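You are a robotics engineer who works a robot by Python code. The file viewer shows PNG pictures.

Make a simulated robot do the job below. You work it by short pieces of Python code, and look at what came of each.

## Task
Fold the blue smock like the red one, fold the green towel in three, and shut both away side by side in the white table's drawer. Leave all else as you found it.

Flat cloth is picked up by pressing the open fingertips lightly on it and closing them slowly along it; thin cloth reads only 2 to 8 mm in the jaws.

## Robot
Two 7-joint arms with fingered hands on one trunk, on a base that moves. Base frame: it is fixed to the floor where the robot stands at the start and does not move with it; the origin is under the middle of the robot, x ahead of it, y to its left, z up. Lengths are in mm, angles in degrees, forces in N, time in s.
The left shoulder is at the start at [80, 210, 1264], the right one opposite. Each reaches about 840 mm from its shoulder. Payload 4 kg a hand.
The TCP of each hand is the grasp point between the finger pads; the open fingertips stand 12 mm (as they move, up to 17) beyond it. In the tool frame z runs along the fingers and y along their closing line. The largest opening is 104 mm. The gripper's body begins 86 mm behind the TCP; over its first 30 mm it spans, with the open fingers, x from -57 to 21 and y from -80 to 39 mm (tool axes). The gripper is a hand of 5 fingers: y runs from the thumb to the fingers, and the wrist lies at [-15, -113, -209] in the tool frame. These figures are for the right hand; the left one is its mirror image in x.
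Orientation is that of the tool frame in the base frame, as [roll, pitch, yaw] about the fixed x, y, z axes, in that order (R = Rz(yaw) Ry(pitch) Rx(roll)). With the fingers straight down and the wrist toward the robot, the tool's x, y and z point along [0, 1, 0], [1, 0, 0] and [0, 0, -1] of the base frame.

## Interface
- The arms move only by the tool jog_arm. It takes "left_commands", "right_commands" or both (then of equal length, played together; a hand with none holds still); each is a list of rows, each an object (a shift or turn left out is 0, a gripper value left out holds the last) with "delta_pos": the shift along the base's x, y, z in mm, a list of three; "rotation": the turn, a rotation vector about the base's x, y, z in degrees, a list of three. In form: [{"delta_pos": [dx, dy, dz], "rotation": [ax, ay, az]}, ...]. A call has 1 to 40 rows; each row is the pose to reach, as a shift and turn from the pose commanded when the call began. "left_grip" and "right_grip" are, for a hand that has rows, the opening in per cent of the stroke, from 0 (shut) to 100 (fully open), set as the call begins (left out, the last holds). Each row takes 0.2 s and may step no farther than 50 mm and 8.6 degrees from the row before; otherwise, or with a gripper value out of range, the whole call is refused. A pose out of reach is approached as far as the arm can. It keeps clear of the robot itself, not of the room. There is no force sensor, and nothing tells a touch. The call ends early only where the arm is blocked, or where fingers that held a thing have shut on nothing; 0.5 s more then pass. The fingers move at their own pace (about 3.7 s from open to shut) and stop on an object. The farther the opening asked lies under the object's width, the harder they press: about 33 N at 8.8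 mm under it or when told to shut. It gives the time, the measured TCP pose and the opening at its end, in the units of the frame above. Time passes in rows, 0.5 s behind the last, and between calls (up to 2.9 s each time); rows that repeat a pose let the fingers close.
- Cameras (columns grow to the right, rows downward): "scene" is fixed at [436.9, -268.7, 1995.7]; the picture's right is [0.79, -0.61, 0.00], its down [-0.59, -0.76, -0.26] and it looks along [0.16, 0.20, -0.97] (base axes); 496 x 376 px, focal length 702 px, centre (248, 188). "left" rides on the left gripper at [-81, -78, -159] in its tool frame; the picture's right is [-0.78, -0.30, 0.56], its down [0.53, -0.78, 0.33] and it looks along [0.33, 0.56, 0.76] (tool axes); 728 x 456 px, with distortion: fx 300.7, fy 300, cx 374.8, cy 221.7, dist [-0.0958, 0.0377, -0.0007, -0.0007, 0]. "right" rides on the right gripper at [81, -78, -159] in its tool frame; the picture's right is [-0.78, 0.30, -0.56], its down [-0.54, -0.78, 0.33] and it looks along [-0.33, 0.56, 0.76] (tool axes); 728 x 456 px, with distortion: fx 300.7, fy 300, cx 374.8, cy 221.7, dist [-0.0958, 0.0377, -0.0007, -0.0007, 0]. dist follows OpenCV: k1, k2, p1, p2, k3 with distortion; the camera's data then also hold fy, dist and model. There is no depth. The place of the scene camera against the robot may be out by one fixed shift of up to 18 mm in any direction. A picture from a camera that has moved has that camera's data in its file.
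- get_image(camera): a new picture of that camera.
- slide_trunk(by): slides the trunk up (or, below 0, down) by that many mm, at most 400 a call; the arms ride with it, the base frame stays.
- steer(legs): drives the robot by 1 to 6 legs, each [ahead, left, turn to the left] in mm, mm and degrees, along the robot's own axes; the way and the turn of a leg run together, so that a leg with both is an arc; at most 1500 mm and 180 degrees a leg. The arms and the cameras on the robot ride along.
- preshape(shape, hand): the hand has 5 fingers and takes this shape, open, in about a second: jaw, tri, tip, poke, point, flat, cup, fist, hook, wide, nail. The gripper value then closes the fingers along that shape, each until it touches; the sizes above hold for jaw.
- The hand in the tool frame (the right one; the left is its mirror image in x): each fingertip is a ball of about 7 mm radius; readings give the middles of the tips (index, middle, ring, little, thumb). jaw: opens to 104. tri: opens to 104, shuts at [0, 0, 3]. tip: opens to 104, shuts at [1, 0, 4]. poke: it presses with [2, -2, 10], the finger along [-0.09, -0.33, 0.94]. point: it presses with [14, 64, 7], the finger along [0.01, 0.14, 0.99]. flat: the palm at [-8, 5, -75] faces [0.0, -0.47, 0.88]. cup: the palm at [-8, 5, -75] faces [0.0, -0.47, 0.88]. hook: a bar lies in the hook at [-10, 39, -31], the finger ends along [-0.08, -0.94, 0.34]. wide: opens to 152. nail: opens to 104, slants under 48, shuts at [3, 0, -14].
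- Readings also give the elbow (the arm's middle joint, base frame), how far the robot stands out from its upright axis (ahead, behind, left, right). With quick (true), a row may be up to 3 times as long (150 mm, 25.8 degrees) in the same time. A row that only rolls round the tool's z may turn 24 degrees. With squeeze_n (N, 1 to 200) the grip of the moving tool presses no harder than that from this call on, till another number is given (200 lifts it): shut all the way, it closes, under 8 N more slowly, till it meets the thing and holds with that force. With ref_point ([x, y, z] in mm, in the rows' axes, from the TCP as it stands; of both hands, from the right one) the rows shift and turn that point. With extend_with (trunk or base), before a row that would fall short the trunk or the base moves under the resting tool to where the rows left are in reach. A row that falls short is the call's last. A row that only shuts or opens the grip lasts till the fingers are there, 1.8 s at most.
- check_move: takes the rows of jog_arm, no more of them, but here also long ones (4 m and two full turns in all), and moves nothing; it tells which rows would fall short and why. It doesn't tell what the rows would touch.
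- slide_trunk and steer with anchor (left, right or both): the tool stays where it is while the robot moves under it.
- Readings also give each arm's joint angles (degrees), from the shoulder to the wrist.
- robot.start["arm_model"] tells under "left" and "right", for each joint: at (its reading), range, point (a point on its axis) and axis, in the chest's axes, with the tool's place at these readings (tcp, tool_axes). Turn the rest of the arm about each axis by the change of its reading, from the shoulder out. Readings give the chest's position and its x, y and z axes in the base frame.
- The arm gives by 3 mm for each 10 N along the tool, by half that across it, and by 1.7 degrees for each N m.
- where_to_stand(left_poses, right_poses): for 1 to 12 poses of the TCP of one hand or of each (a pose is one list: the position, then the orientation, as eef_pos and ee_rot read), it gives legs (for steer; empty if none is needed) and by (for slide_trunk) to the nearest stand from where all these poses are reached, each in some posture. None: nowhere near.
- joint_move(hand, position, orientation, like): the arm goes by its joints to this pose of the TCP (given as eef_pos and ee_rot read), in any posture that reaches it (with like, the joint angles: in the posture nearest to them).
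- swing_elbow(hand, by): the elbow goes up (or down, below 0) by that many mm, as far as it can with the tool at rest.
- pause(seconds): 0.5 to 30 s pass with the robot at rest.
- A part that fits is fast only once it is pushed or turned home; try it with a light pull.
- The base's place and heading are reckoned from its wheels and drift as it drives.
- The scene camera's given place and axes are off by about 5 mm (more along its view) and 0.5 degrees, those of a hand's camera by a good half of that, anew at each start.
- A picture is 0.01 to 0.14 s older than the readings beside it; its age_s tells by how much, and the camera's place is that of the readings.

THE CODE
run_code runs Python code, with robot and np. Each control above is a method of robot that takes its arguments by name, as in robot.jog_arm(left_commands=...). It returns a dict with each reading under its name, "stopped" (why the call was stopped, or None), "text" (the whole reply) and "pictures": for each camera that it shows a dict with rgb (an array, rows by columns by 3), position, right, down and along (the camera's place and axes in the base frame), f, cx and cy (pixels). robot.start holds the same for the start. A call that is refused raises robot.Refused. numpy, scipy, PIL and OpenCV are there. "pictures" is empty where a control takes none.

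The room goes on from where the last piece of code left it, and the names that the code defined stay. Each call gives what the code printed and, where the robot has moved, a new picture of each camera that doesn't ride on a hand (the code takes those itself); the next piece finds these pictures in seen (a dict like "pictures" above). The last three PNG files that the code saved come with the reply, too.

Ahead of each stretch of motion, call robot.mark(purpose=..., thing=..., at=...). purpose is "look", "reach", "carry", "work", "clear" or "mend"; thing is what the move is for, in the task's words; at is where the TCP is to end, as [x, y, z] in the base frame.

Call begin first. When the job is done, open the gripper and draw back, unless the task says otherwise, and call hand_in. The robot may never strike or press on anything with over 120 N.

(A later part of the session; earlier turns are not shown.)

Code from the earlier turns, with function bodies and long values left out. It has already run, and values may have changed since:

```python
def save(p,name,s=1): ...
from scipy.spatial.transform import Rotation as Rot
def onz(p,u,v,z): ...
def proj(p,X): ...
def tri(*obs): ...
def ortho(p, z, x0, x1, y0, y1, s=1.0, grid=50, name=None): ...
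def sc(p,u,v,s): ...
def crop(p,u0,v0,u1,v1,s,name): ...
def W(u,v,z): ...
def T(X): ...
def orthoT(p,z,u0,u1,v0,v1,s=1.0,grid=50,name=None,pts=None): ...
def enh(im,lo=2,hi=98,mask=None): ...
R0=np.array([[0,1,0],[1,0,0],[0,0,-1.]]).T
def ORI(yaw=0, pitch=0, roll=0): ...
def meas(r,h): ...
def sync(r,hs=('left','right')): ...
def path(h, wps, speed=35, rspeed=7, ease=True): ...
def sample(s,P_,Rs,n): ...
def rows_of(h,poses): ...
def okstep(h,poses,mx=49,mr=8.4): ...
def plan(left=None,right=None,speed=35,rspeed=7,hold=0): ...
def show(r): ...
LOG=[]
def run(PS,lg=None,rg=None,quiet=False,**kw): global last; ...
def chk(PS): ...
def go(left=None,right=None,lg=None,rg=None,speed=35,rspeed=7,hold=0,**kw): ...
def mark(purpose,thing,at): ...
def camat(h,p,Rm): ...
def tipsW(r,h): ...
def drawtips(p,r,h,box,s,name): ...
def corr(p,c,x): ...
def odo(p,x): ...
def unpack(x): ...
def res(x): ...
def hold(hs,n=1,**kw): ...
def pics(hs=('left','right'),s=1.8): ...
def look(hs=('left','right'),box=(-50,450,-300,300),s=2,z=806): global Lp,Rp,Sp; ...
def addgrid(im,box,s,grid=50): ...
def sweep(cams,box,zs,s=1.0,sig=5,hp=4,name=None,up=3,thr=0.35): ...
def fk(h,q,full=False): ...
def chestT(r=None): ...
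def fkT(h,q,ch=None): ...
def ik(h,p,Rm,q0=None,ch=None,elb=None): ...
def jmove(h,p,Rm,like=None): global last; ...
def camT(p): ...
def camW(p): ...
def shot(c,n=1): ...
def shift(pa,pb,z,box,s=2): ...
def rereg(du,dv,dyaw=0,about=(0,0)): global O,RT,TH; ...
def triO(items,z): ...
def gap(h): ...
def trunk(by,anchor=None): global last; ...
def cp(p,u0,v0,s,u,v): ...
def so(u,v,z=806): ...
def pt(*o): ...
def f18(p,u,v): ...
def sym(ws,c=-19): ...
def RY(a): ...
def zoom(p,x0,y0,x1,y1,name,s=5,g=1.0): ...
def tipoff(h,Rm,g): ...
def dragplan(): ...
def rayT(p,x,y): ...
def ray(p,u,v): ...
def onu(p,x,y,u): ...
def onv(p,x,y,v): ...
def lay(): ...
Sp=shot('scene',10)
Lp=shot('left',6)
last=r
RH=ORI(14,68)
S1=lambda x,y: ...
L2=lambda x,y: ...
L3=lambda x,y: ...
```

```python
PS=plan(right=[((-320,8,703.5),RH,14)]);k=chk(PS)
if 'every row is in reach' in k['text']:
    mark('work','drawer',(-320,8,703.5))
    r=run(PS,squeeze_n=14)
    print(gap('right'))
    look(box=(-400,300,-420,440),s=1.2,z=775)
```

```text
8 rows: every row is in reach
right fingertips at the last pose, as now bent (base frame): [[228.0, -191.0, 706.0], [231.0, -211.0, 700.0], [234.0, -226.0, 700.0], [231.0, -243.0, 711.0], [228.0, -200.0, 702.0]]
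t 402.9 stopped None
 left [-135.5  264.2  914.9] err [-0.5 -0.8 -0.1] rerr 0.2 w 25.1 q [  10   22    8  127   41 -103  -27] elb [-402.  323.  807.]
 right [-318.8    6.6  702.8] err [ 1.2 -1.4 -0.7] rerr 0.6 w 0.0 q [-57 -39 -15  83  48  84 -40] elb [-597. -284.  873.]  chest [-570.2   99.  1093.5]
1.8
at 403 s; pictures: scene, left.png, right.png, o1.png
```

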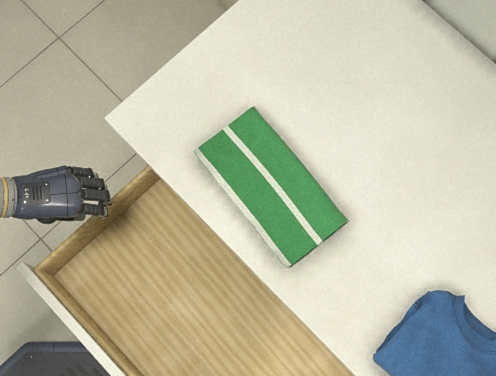

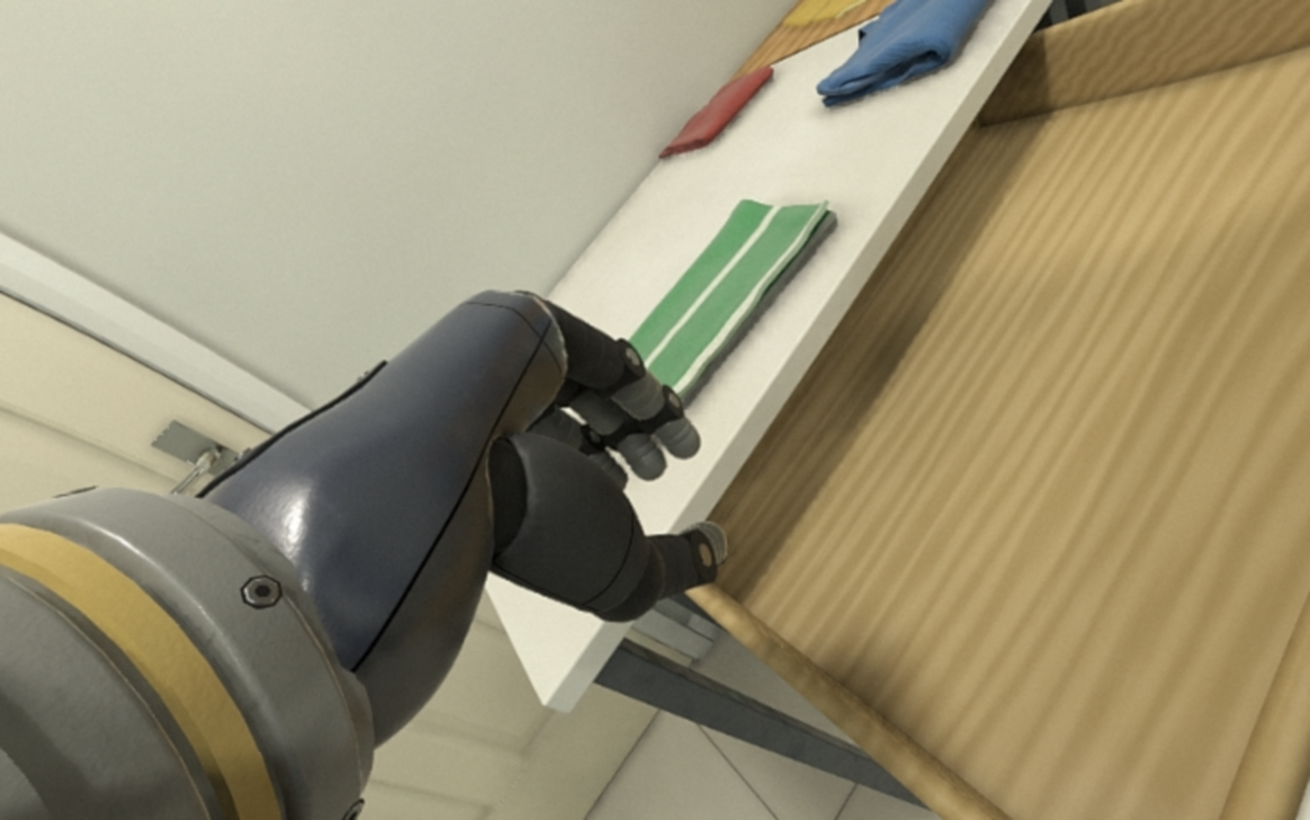

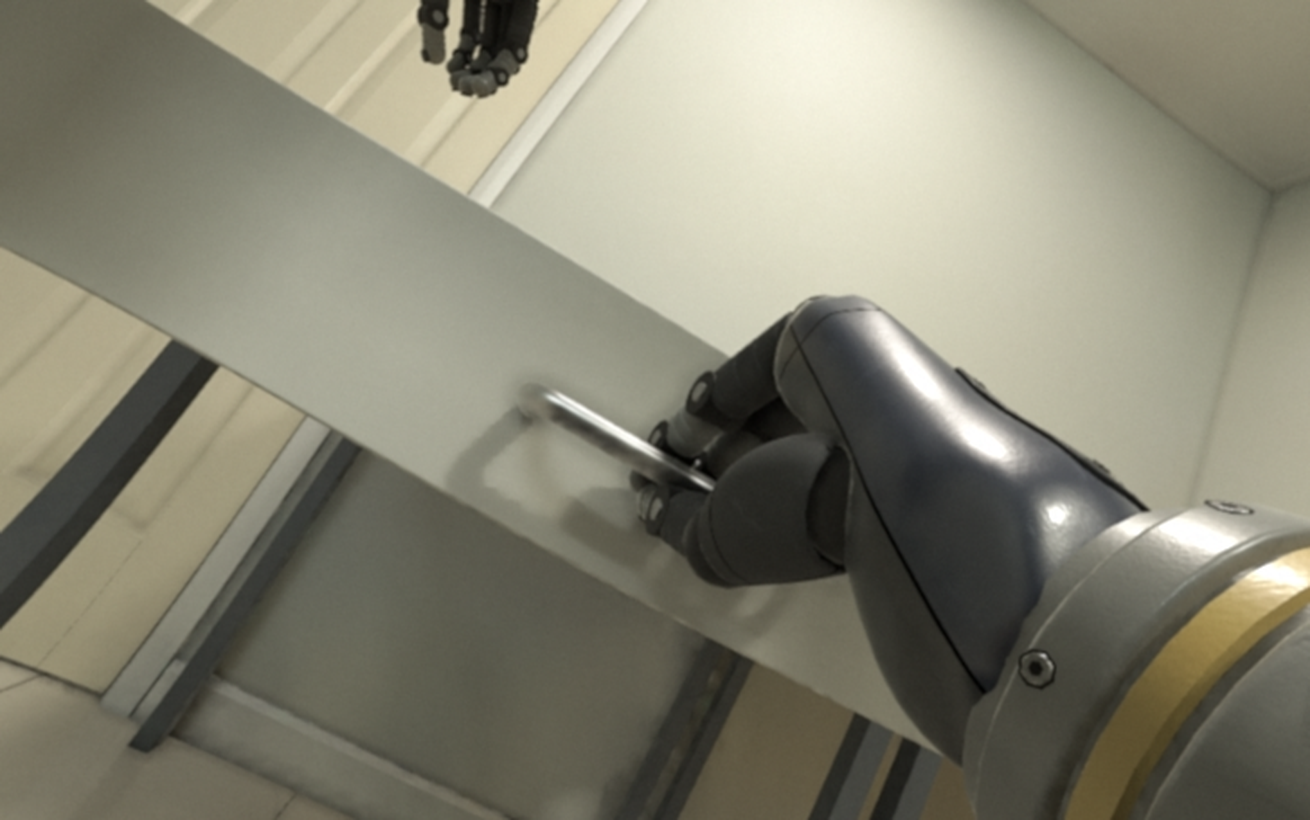

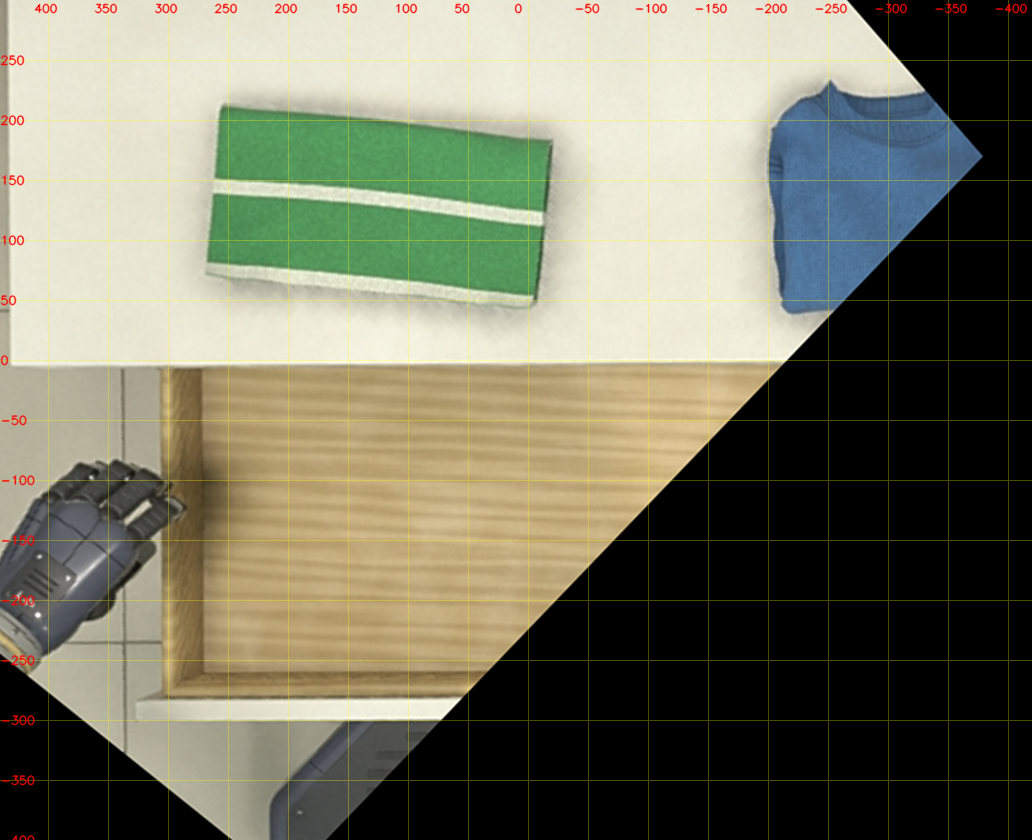

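```python
zoom(Lp,480,0,640,130,'z2.png',6,0.6)
zoom(Lp,370,150,520,350,'z3.png',5,0.6)
print(last['text'])
```

```text
t: 402.9
left_eef_pos: [383.2, 73.7, 914.9]
left_ee_rot: [160.1, -0.1, 60.9]
left_width: 25.1
left_shape: jaw
left_fingertips: [[-5.9, 19.8, 3.6], [11.1, 20.1, 3.4], [28.4, 19.3, 0.5], [43.1, 21.7, -12.1], [0.1, -21.0, 2.3]]
left_joint angles: [9.6, 21.6, 8.3, 127.2, 41.0, -103.4, -27.2]
left_elbow: [112.0, 104.0, 807.0]
right_eef_pos: [228.3, -201.9, 702.8]
right_ee_rot: [111.8, -0.5, 109.9]
right_width: 0.0
right_shape: jaw
right_fingertips: [[6.1, 4.4, 4.4], [-11.0, -3.2, 0.9], [-26.6, -2.8, -0.7], [-43.4, 4.8, -13.6], [-0.1, -1.2, 1.1]]
right_joint angles: [-56.6, -39.2, -14.8, 82.6, 47.8, 83.6, -39.5]
right_elbow: [-18.0, -520.0, 873.0]
right joints allow a turn about the tool's z of: [200.0, -270.0]
trunk travel left (down, up): [-469.0, 371.0]
robot x, y, heading: [-32.9, -135.2, 6.3]
stands out: [490.0, 270.0, 330.0, 460.0]
chest position: [-31.5, -136.7, 1093.5]
chest axes: [[0.9936, 0.1128, -0.0016], [-0.1128, 0.9936, 0.0007], [0.0016, -0.0005, 1.0]]
at 403 s; pictures: z2.png, z3.png
```

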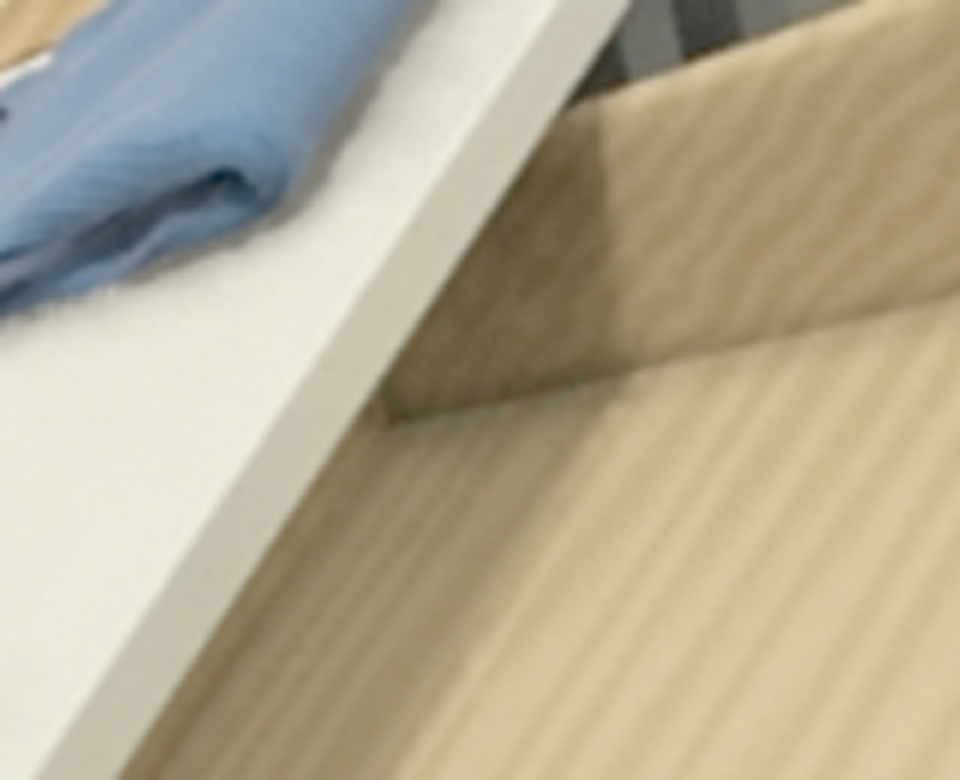

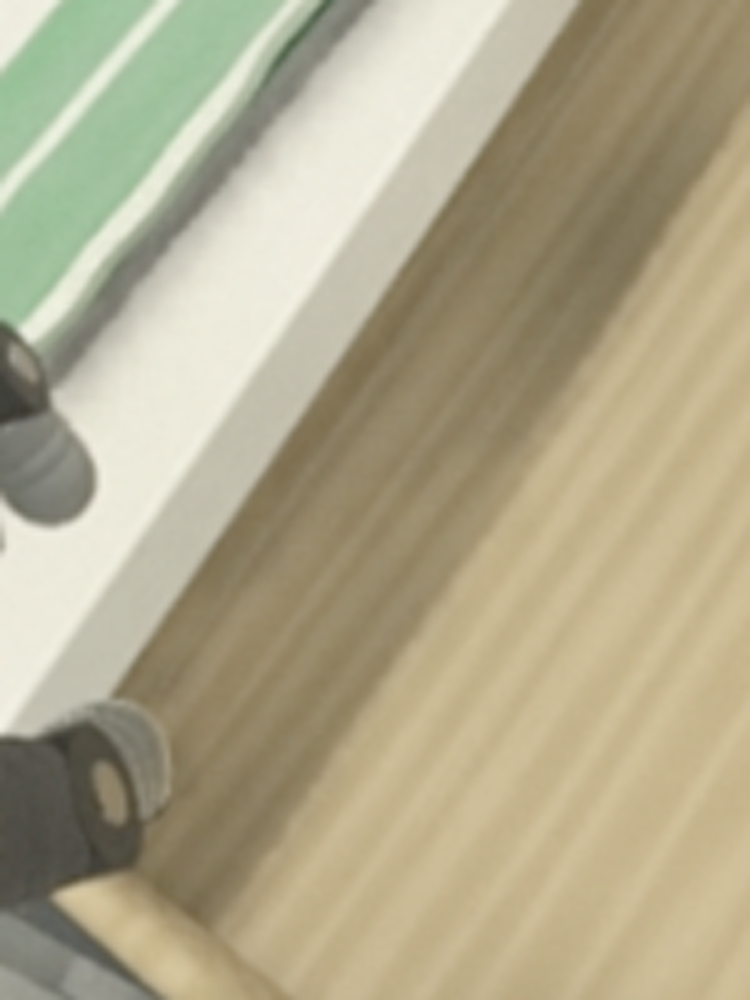

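```python
print(T(onz(Lp,480+392/6,420/6,675)))
def ypr(Rm):
    M=Rm@R0.T
    a=Rot.from_matrix(M).as_euler('ZYX',degrees=True);return np.round([a[0],-a[1],a[2]]).astype(int)
for r in LOG[-32:]:
    o='t %.0f'%r['t']
    for h in ('left','right'):
        p,Rm=meas(r,h);t=np.array(r[h+'_fingertips'])
        o+=' | %s %s w%.0f g%.0f idx%s th%s'%(p.round(),ypr(Rm),r[h+'_width'],(t[0,1]+t[1,1])/2-t[4,1],(p+Rm@t[0]).round(),(p+Rm@t[4]).round())
    print(o,T(r['chest position']).round())
```

```text
[  93.5 -304.5  675. ]
t 302 | [310. 200. 948.] [-22   5   0] w23 g38 idx[325. 186. 945.] th[292. 206. 943.] | [180. -79. 758.] [ 0 32  0] w96 g44 idx[248. -68. 830.] th[203. -39. 828.] [-386.   -2. 1154.]
t 305 | [310. 199. 948.] [-22   5   0] w23 g38 idx[325. 186. 945.] th[292. 206. 942.] | [  95. -323.  758.] [-7 29  0] w96 g43 idx[ 167. -320.  826.] th[ 127. -285.  827.] [-386.   -2. 1154.]
t 309 | [309. 199. 948.] [-22   5   0] w23 g38 idx[325. 186. 945.] th[292. 206. 943.] | [ 170. -190.  935.] [28 10  0] w96 g43 idx[ 244. -138.  976.] th[ 193. -131.  991.] [-385.   -2. 1154.]
t 314 | [385. 406. 975.] [-35   8   0] w36 g51 idx[402. 386. 975.] th[365. 420. 969.] | [400. 111. 965.] [35 10  0] w36 g51 idx[417. 130. 965.] th[379.  97. 958.] [-306.  102. 1154.]
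t 317 | [470. 440. 915.] [-40  18   0] w36 g51 idx[486. 419. 919.] th[453. 455. 904.] | [479.  94. 905.] [42 18  0] w37 g51 idx[494. 116. 909.] th[462.  78. 894.] [-221.  103. 1154.]
t 320 | [547. 376. 826.] [-10  34   0] w37 g51 idx[569. 366. 838.] th[528. 380. 810.] | [548. 176. 826.] [ 8 35  0] w38 g51 idx[570. 185. 838.] th[529. 172. 809.] [-222.  103. 1154.]
t 321 | [546. 375. 825.] [-10  29   0] w37 g51 idx[569. 364. 834.] th[525. 379. 810.] | [547. 179. 822.] [10 22  0] w37 g51 idx[571. 189. 828.] th[526. 175. 810.] [-222.  103. 1154.]
t 323 | [546. 375. 825.] [-10  29   0] w0 g16 idx[551. 368. 823.] th[538. 376. 815.] | [546. 179. 821.] [10 22  0] w0 g20 idx[552. 186. 818.] th[534. 176. 811.] [-222.  103. 1154.]
t 326 | [480. 352. 999.] [-14  30   0] w0 g16 idx[485. 344. 998.] th[472. 353. 990.] | [ 479.  136. 1000.] [14 30  0] w0 g20 idx[484. 143. 998.] th[469. 132. 989.] [-222.  103. 1154.]
t 329 | [ 311.  235. 1350.] [-18  56   0] w0 g15 idx[ 316.  226. 1352.] th[ 308.  235. 1339.] | [ 310.   16. 1351.] [18 56  0] w0 g18 idx[ 315.   24. 1352.] th[ 308.   15. 1337.] [-222.  103. 1154.]
t 343 | [ 490.  264. 1298.] [-12  56   0] w0 g15 idx[ 496.  257. 1300.] th[ 487.  265. 1287.] | [ 493.   53. 1255.] [13 56  0] w0 g19 idx[ 499.   61. 1257.] th[ 491.   51. 1241.] [-381.  101. 1154.]
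t 351 | [ 55. 240. 868.] [-18  32   0] w0 g15 idx[ 59. 232. 867.] th[ 47. 243. 859.] | [ 95.  28. 858.] [18 28  0] w0 g17 idx[ 97.  36. 855.] th[ 85.  25. 846.] [-384.  101. 1154.]
t 352 | [ 27. 245. 845.] [-18  34   0] w0 g14 idx[ 32. 237. 844.] th[ 21. 247. 836.] | [ 65.  24. 826.] [18 24  0] w0 g17 idx[ 67.  32. 823.] th[ 55.  21. 815.] [-385.  101. 1154.]
t 353 | [ 27. 245. 845.] [-18  34   0] w0 g15 idx[ 32. 237. 844.] th[ 21. 248. 835.] | [ 66.  24. 826.] [18 24  0] w32 g47 idx[ 85.  37. 832.] th[ 46.  18. 813.] [-385.  101. 1154.]
t 355 | [ 27. 245. 845.] [-18  34   0] w0 g15 idx[ 32. 237. 844.] th[ 21. 248. 835.] | [ 60. -44. 894.] [22 12  0] w32 g47 idx[ 79. -30. 895.] th[ 39. -52. 886.] [-384.  101. 1154.]
t 358 | [ 27. 245. 845.] [-18  34   0] w0 g15 idx[ 32. 237. 844.] th[ 21. 248. 835.] | [ 87.  24. 821.] [16 -7  0] w36 g51 idx[109.  37. 813.] th[ 62.  16. 821.] [-384.  102. 1154.]
t 360 | [ 27. 245. 845.] [-18  34   0] w0 g15 idx[ 32. 237. 844.] th[ 21. 248. 835.] | [ 87.  24. 821.] [16 -7  0] w0 g14 idx[ 90.  31. 815.] th[ 77.  21. 817.] [-384.  102. 1154.]
t 362 | [ 27. 245. 845.] [-18  34   0] w0 g13 idx[ 32. 236. 844.] th[ 22. 247. 837.] | [ 55.   9. 866.] [14 12  0] w0 g14 idx[ 59.  16. 861.] th[ 47.   7. 859.] [-384.  101. 1154.]
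t 364 | [-35. 246. 838.] [-10  38   0] w0 g13 idx[-29. 239. 838.] th[-40. 248. 830.] | [-35.   1. 838.] [10 38  0] w0 g13 idx[-28.   9. 839.] th[-38.   1. 829.] [-386.  101. 1154.]
t 371 | [194. 240. 829.] [-10 -12   0] w0 g13 idx[197. 233. 823.] th[184. 240. 828.] | [177.  -5. 829.] [  8 -12   0] w0 g14 idx[182.   2. 823.] th[168.  -6. 826.] [-382.  101. 1155.]
t 374 | [335. 232. 862.] [-6  2  0] w33 g47 idx[358. 223. 858.] th[311. 235. 858.] | [323.  -9. 860.] [2 2 0] w34 g48 idx[346.  -1. 857.] th[298. -10. 856.] [-381.  101. 1155.]
t 376 | [334. 232. 862.] [-6  2  0] w33 g47 idx[358. 223. 858.] th[311. 234. 858.] | [175. -75. 879.] [40  5  0] w34 g48 idx[189. -55. 877.] th[157. -90. 874.] [-382.  101. 1155.]
t 379 | [347. 229. 814.] [-4  1  0] w39 g52 idx[372. 222. 812.] th[320. 232. 811.] | [336. -11. 815.] [0 1 0] w39 g52 idx[361.  -4. 811.] th[309. -11. 811.] [-383.  101. 1155.]
t 381 | [347. 229. 815.] [-4  1  0] w0 g15 idx[354. 222. 810.] th[337. 229. 811.] | [336. -10. 816.] [0 1 0] w0 g15 idx[339.  -4. 812.] th[324. -10. 811.] [-384.  101. 1155.]
t 383 | [337. 229. 850.] [-4  4  0] w0 g15 idx[344. 223. 844.] th[327. 230. 844.] | [326. -10. 849.] [0 4 0] w0 g15 idx[329.  -4. 845.] th[315. -11. 845.] [-381.  101. 1155.]
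t 386 | [116. 241. 830.] [-5 24  0] w0 g13 idx[124. 234. 828.] th[110. 242. 823.] | [ 99.   1. 830.] [ 1 24  0] w0 g15 idx[104.   8. 828.] th[ 89.   0. 821.] [-384.  101. 1154.]
t 390 | [ 40. 290. 904.] [-25  15   0] w25 g41 idx[ 56. 277. 906.] th[ 22. 299. 896.] | [ 25. -60. 905.] [25 15  0] w25 g41 idx[ 41. -46. 906.] th[  7. -68. 897.] [-384.  101. 1154.]
t 395 | [-136.  265.  915.] [-35  20   0] w25 g41 idx[-123.  249.  918.] th[-152.  276.  906.] | [-48.  -3. 720.] [14 68  1] w31 g46 idx[-37.   6. 739.] th[-54.  -5. 697.] [-570.  100. 1094.]
t 396 | [-136.  265.  914.] [-35  20   0] w25 g41 idx[-123.  249.  918.] th[-151.  276.  905.] | [  3.   8. 708.] [14 68  1] w31 g46 idx[ 14.  18. 728.] th[ -3.   7. 686.] [-570.  100. 1094.]
t 398 | [-135.  265.  914.] [-35  20   0] w25 g41 idx[-122.  249.  918.] th[-151.  276.  905.] | [  4.   8. 704.] [14 68  0] w1 g6 idx[  6.  17. 708.] th[  3.   9. 701.] [-568.  100. 1094.]
t 401 | [-136.  265.  915.] [-35  20   0] w25 g41 idx[-123.  248.  918.] th[-151.  276.  906.] | [-220.    7.  702.] [14 68  1] w0 g2 idx[-218.   16.  705.] th[-220.    7.  701.] [-570.   99. 1093.]
t 403 | [-135.  264.  915.] [-35  20   0] w25 g41 idx[-123.  248.  918.] th[-151.  275.  906.] | [-319.    7.  703.] [13 68  1] w0 g2 idx[-315.   14.  705.] th[-318.    7.  701.] [-570.   99. 1094.]
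at 403 s; pictures: none, as the robot has not moved
```

```python
PS=plan(right=[((-320,8,708),RH,4),((-352,6,712),RH,16),((-362,4,740),ORI(14,64),25)]);k=chk(PS)
print(robot.start['arm_model']['right'] if isinstance(robot.start['arm_model']['right'],str) else {k:(v if k!='joints' else None) for k,v in robot.start['arm_model']['right'].items()} if isinstance(robot.start['arm_model']['right'],dict) else robot.start['arm_model']['right'])
```

```text
5 rows: every row is in reach
right fingertips at the last pose, as now bent (base frame): [[190.0, -201.0, 743.0], [189.0, -219.0, 736.0], [193.0, -235.0, 737.0], [192.0, -252.0, 750.0], [186.0, -208.0, 738.0]]
{'at': [95.3, 19.19, -69.92, 142.01, 31.75, -107.45, 0.21], 'range': [[-107.0, 107.0], [-66.0, 124.0], [-147.0, 147.0], [2.0, 147.0], [-164.0, 164.0], [-115.0, 115.0], [-172.0, 172.0]], 'point': [[77.7, -209.4, 70.3], [77.8, -209.5, 0.3], [75.3, -239.0, -84.7], [51.1, -299.6, -285.3], [92.9, -288.5, -197.2], [211.1, -287.3, -31.0], [253.4, -287.3, -86.8]], 'axis': [[0.0017, -0.0004, -1.0], [-0.9957, 0.0924, -0.0017], [-0.0288, -0.3277, -0.9444], [-0.4244, -0.8514, 0.3083], [0.5797, 0.0061, 0.8148], [0.0051, -1.0, 0.0039], [0.6035, 0.0, -0.7974]], 'slides': [False, False, False, False, False, False, False], 'tcp': [325.0, -272.4, -240.0], 'tool_axes': [[-0.0021, 1.0, -0.0016], [1.0, 0.0021, 0.0021], [0.0021, -0.0016, -1.0]]}
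at 403 s; pictures: scene
```

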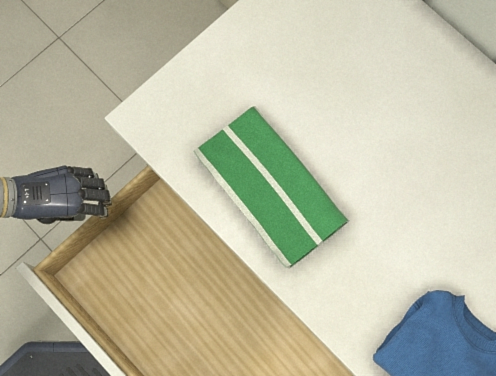

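```python
mark('clear','drawer handle',(-358,4,890))
r=run({'right':[(np.array([-320,8,706.]),RH)]*4},rg=30,squeeze_n=7)
r=go(right=[((-320,8,708),RH,4),((-352,6,711),RH,16),((-358,4,720),RH,16)])
rr=shot('right',1);save(rr,'right.png',1.3)
if not r['stopped'] and r['right_width']>25:
    r=trunk(170,anchor='left')
look(hs=('left',),box=(-400,300,-420,440),s=1.2,z=813)
```

```text
t 404.1 stopped None
 left [-135.5  264.8  914.6] err [-0.5 -0.2 -0.4] rerr 0.2 w 25.1 q [  10   22    8  127   41 -103  -27] elb [-402.  323.  807.]
 right [-320.2    8.6  705.8] err [-0.2  0.6 -0.2] rerr 0.3 w 29.2 q [-56 -40 -15  83  48  83 -40] elb [-599. -285.  875.]  chest [-570.7   99.7 1093.5]
t 405.5 stopped None
 left [-135.5  264.7  914.9] err [-0.5 -0.3 -0.1] rerr 0.2 w 25.1 q [  10   22    8  127   41 -103  -27] elb [-402.  323.  807.]
 right [-358.1    4.1  720.1] err [-0.1  0.1  0.1] rerr 0.3 w 30.3 q [-54 -44 -21  86  46  87 -42] elb [-613. -294.  890.]  chest [-570.8   99.6 1093.5]
t 408.5 stopped None
 left [-135.7  265.3  913.6] err [-0.7  0.3 -1.4] rerr 0.2 w 25.1 q [  8  -6   9 113  45 -70 -53] elb [-543.  300.  967.]
 right [-358.3    4.6  888.9] err [-0.3  0.6 -1.1] rerr 0.3 w 30.3 q [-55 -43 -21  85  46  88 -43] elb [-610. -294. 1057.]  chest [-571.1   99.5 1262.8]
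at 408 s; pictures: scene, right.png, left.png, o1.png
```

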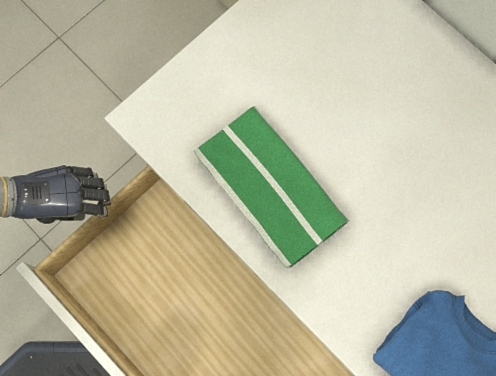

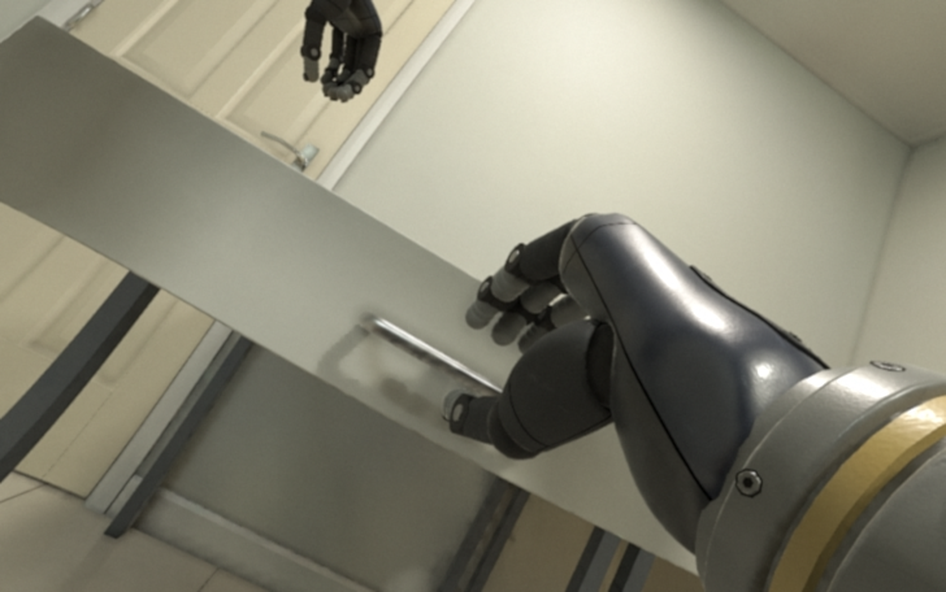

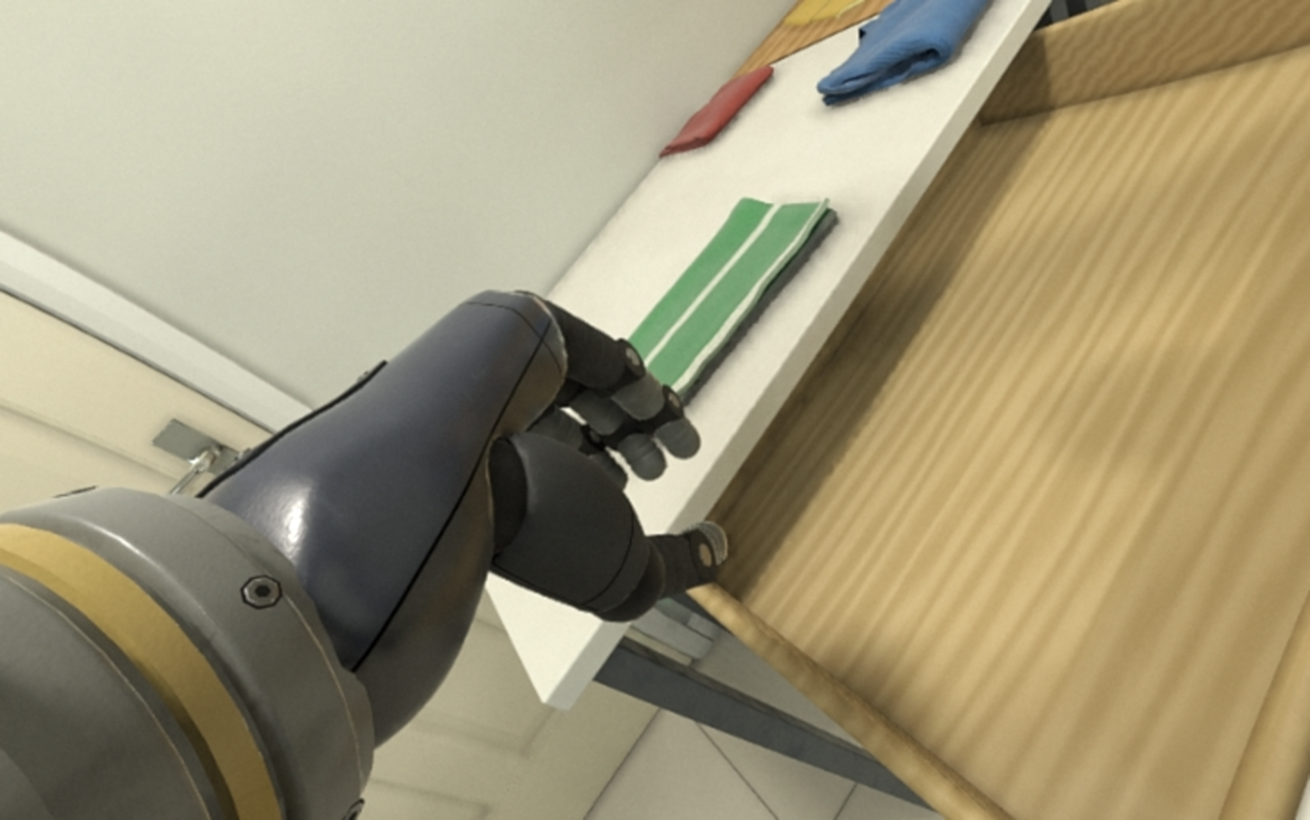

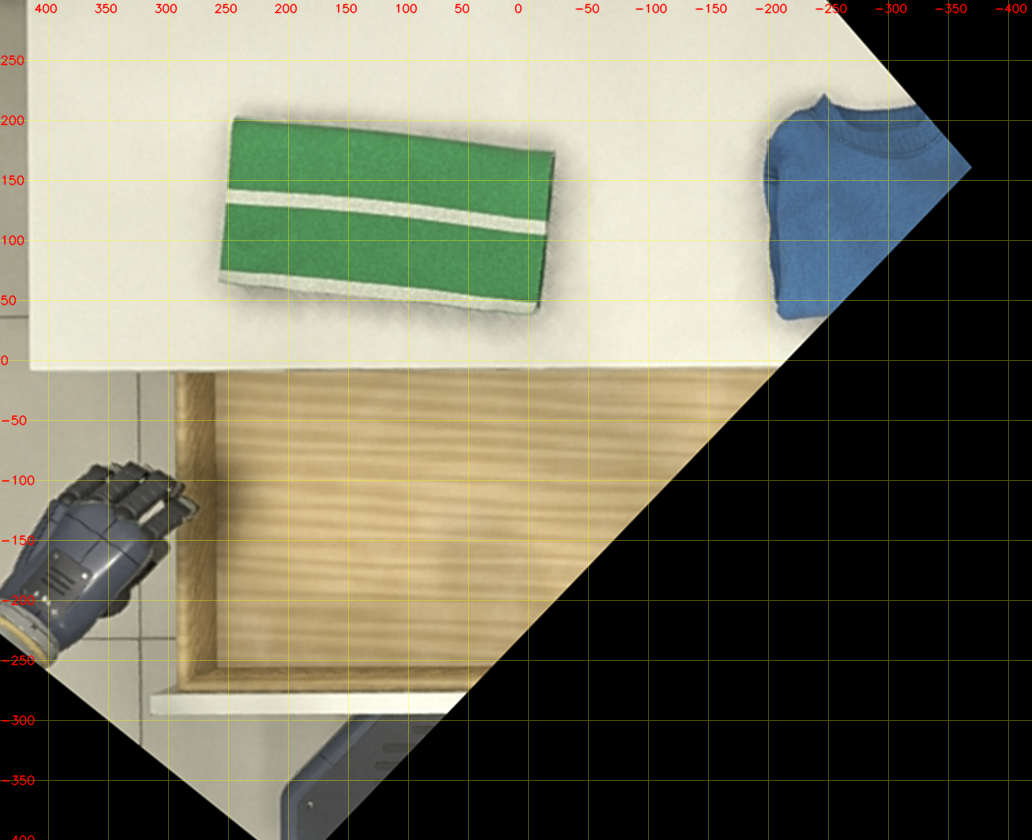

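```python
def atidx(h,p,Rm,g): return np.array(p,float)-tipoff(h,Rm,g)[0]
G=46
RL=ORI(-23,0);RR=ORI(13,0)
pL=atidx('left',(104,208,813.5),RL,G);pR=atidx('right',(88,35,813.5),RR,G)
print(pL,pR)
up=np.array([0,0,1.])
PS=plan(left=[((-60,255,905),ORI(-30,12)),(pL+[-25,6,55],ORI(-24,3)),(pL+up*16,RL,22),(pL,RL,7)],
        right=[((-180,0,900),ORI(14,38)),(pR+[-30,-4,55],ORI(13,4)),(pR+up*16,RR,22),(pR,RR,7)],speed=42,rspeed=8)
k=chk(PS)
if 'every row is in reach' in k['text']:
    mark('reach','green towel',(pL+pR)/2)
    r=run(PS,lg=G/1.04,rg=G/1.04)
    def tips(r=None):
        r=r or last
        for h in ('left','right'):
            p,Rm=meas(r,h);t=np.array(r[h+'_fingertips']);print(h,'idx',(p+Rm@t[0]).round(1),'mid',(p+Rm@t[1]).round(1),'th',(p+Rm@t[4]).round(1),'gap',gap(h))
    tips()
    look(box=(-150,300,-150,400),s=2,z=813)
```

```text
[ 78.7 225.2 817.5] [ 60.1  22.4 817.5]
14 rows: every row is in reach
left fingertips at the last pose, as now bent (base frame): [[617.0, 46.0, 814.0], [622.0, 62.0, 814.0], [627.0, 79.0, 818.0], [633.0, 92.0, 830.0], [580.0, 64.0, 815.0]]
right fingertips at the last pose, as now bent (base frame): [[623.0, -131.0, 813.0], [629.0, -148.0, 813.0], [635.0, -163.0, 817.0], [641.0, -178.0, 829.0], [581.0, -153.0, 814.0]]
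t 412.6 stopped None
 left [ 78.9 225.1 819.6] err [ 0.2 -0.2  2.1] rerr 0.5 w 45.6 q [ -4  38   0  50  15 -54 -25] elb [-324.  300. 1016.]
 right [ 61.2  22.6 819.4] err [1.1 0.2 1.9] rerr 0.5 w 44.7 q [  7  38 -36  57  13 -52  13] elb [-324. -141. 1016.]  chest [-569.3   99.8 1264.2]
left idx [103.6 207.6 815.4] mid [109.5 224.1 815.7] th [ 50.3 237.2 816. ] gap 60.1
right idx [ 89.2  34.4 814.8] mid [ 92.   18.4 816.5] th [ 30.6  16.3 816. ] gap 60.8
at 413 s; pictures: scene, left.png, right.png, o1.png
```

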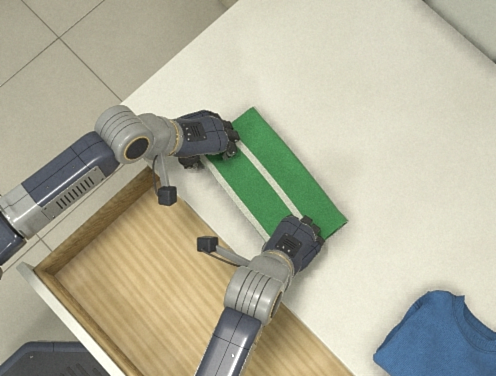

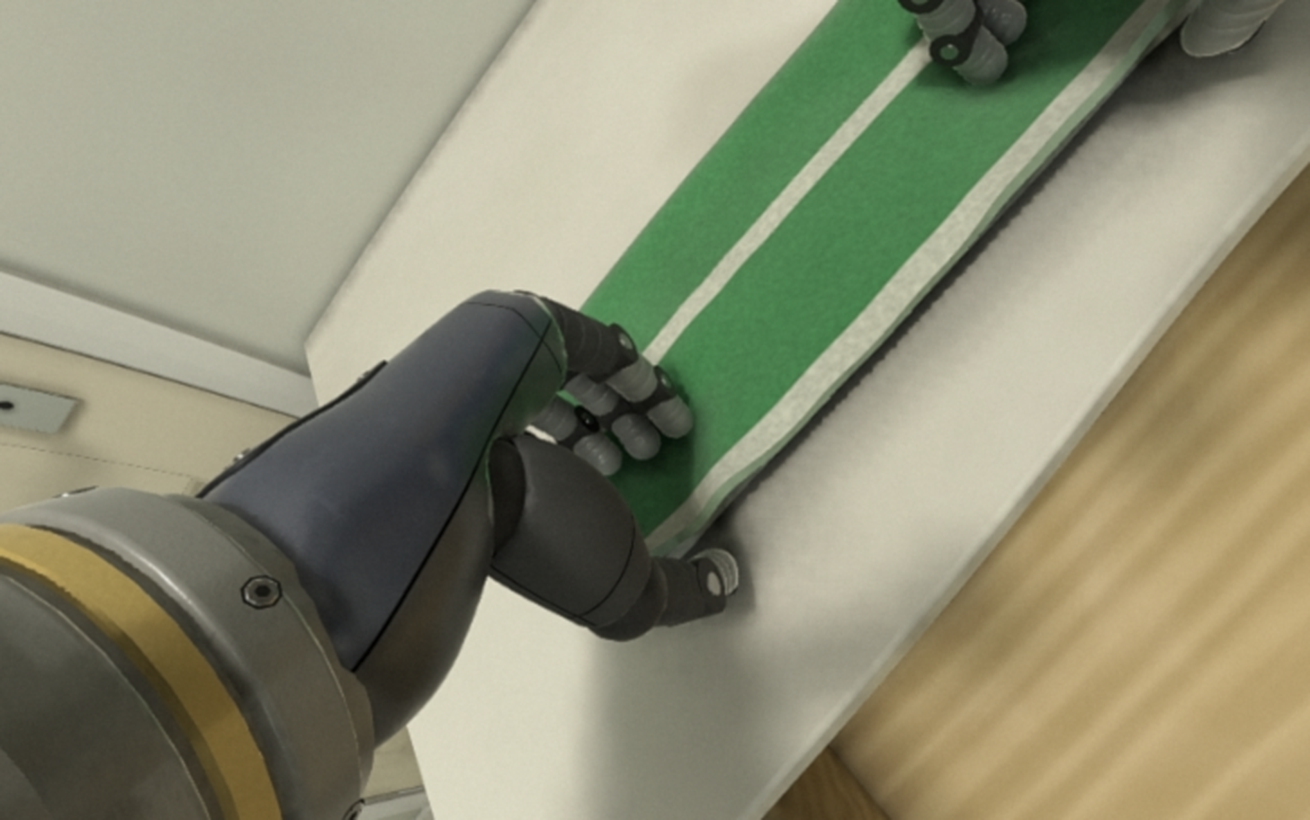

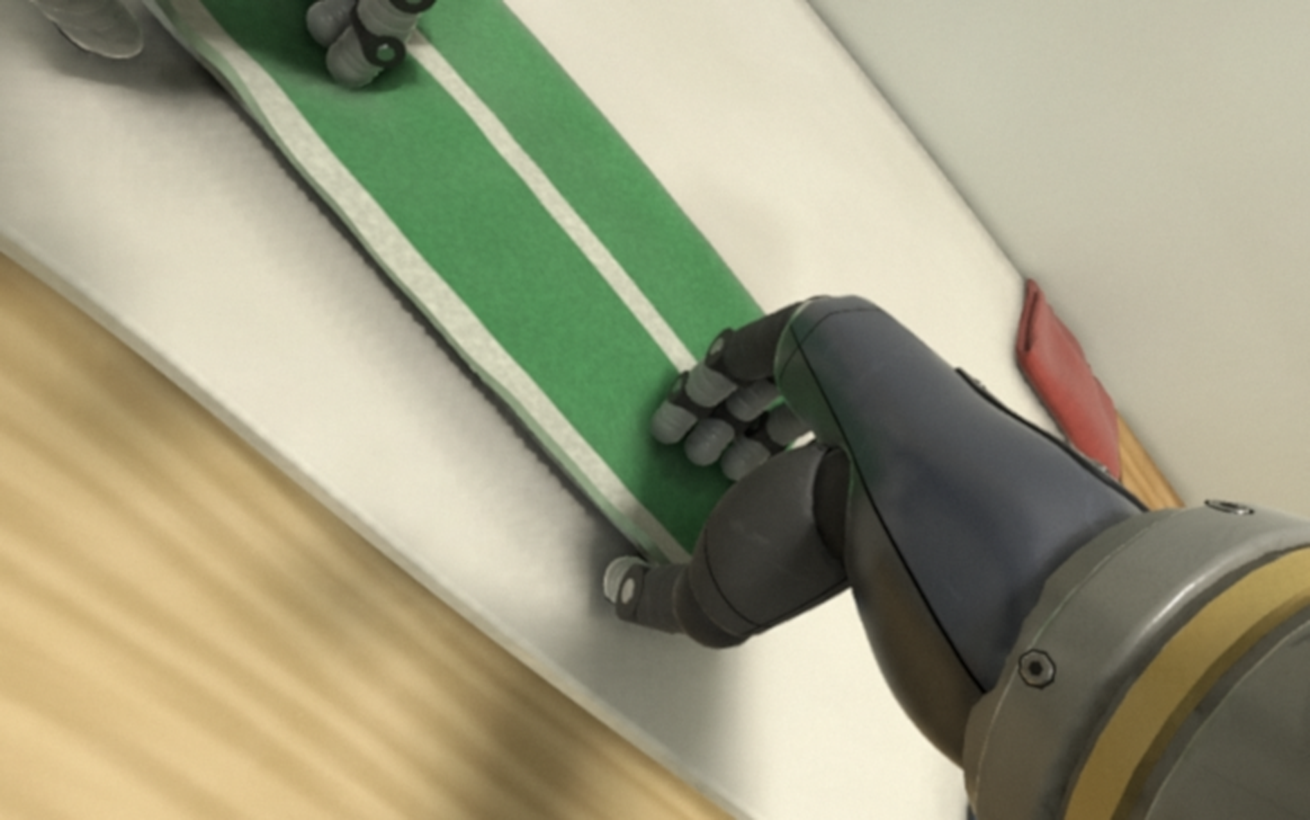

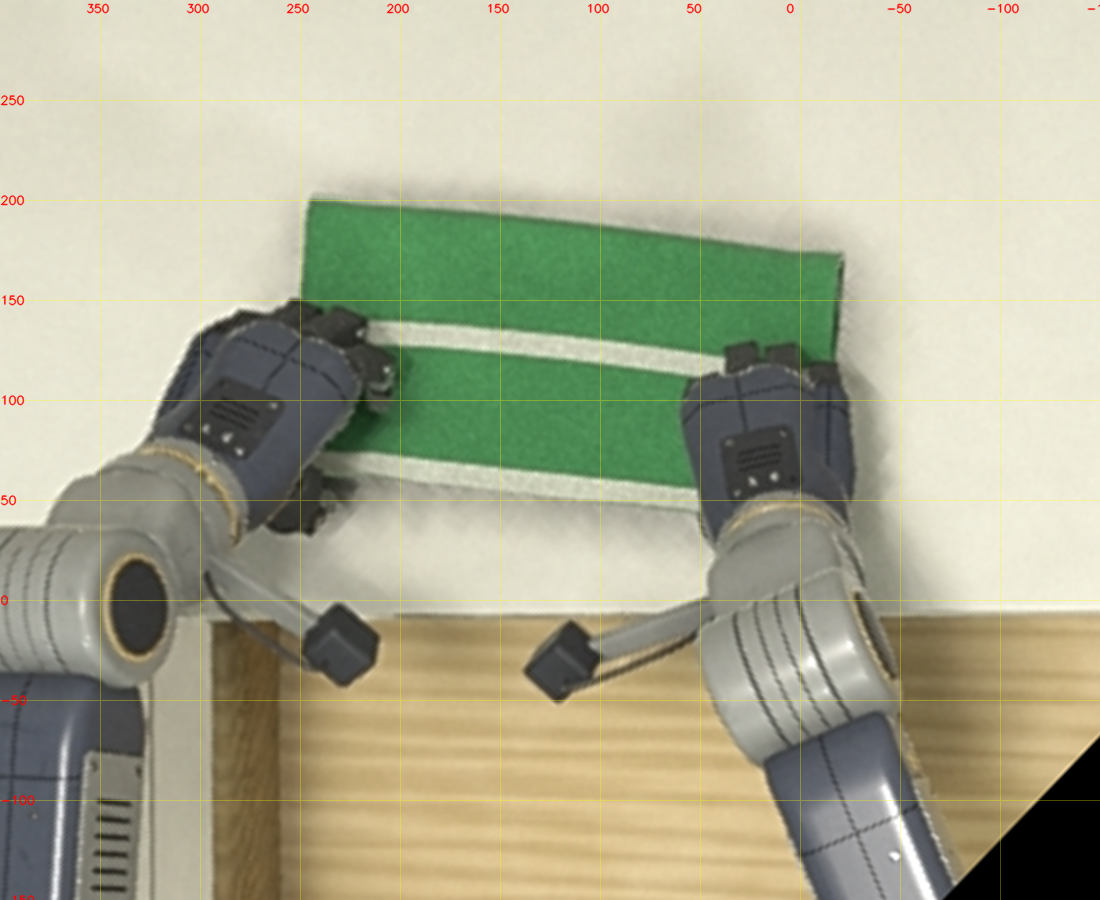

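```python
def wi(h,p,y,pi,g,sp): 
    Rm=ORI(y,pi);return (atidx(h,p,Rm,g),Rm,sp)
zi=814
PS=plan(left=[wi('left',(42,207.5,zi),-18,0,G,14),wi('left',(28,207.5,zi),-16,14,G,12),wi('left',(14,207.5,zi),-15,28,G,12),wi('left',(2,207.5,zi),-14,42,G,12)],
        right=[wi('right',(38,34,zi),15,0,G,14),wi('right',(26,34,zi),15,14,G,12),wi('right',(13,34,zi),14,28,G,12),wi('right',(2,34,zi),14,42,G,12)],rspeed=6)
k=chk(PS)
if 'every row is in reach' in k['text']:
    mark('work','green towel',(-20,120,800))
    r=run(PS)
    tips()
    look(box=(-150,300,-150,400),s=2,z=813)
```

```text
12 rows: every row is in reach
left fingertips at the last pose, as now bent (base frame): [[525.0, 32.0, 814.0], [527.0, 49.0, 814.0], [527.0, 66.0, 817.0], [523.0, 82.0, 828.0], [480.0, 44.0, 774.0]]
right fingertips at the last pose, as now bent (base frame): [[545.0, -140.0, 814.0], [550.0, -156.0, 814.0], [553.0, -172.0, 817.0], [553.0, -189.0, 827.0], [504.0, -162.0, 773.0]]
t 416.1 stopped None
 left [-21.3 218.9 798.2] err [-0.5 -0.5  1.3] rerr 0.2 w 46.0 q [   0   -2   -5   71  136  -13 -139] elb [-523.  312.  965.]
 right [-20.2  22.4 798.6] err [0.6 0.2 1.7] rerr 0.2 w 45.3 q [ 22  -1 -34  70  -5  10   4] elb [-516. -112.  965.]  chest [-570.6   99.8 1264.1]
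left idx [  1.3 206.7 814.6] mid [  5.4 224.3 815.7] th [-41.6 223.8 774.9] gap 60.8
right idx [  3.2  33.6 815.1] mid [  6.8  17.5 816.3] th [-40.8  17.9 775.2] gap 61.4
at 416 s; pictures: scene, left.png, right.png, o1.png
```

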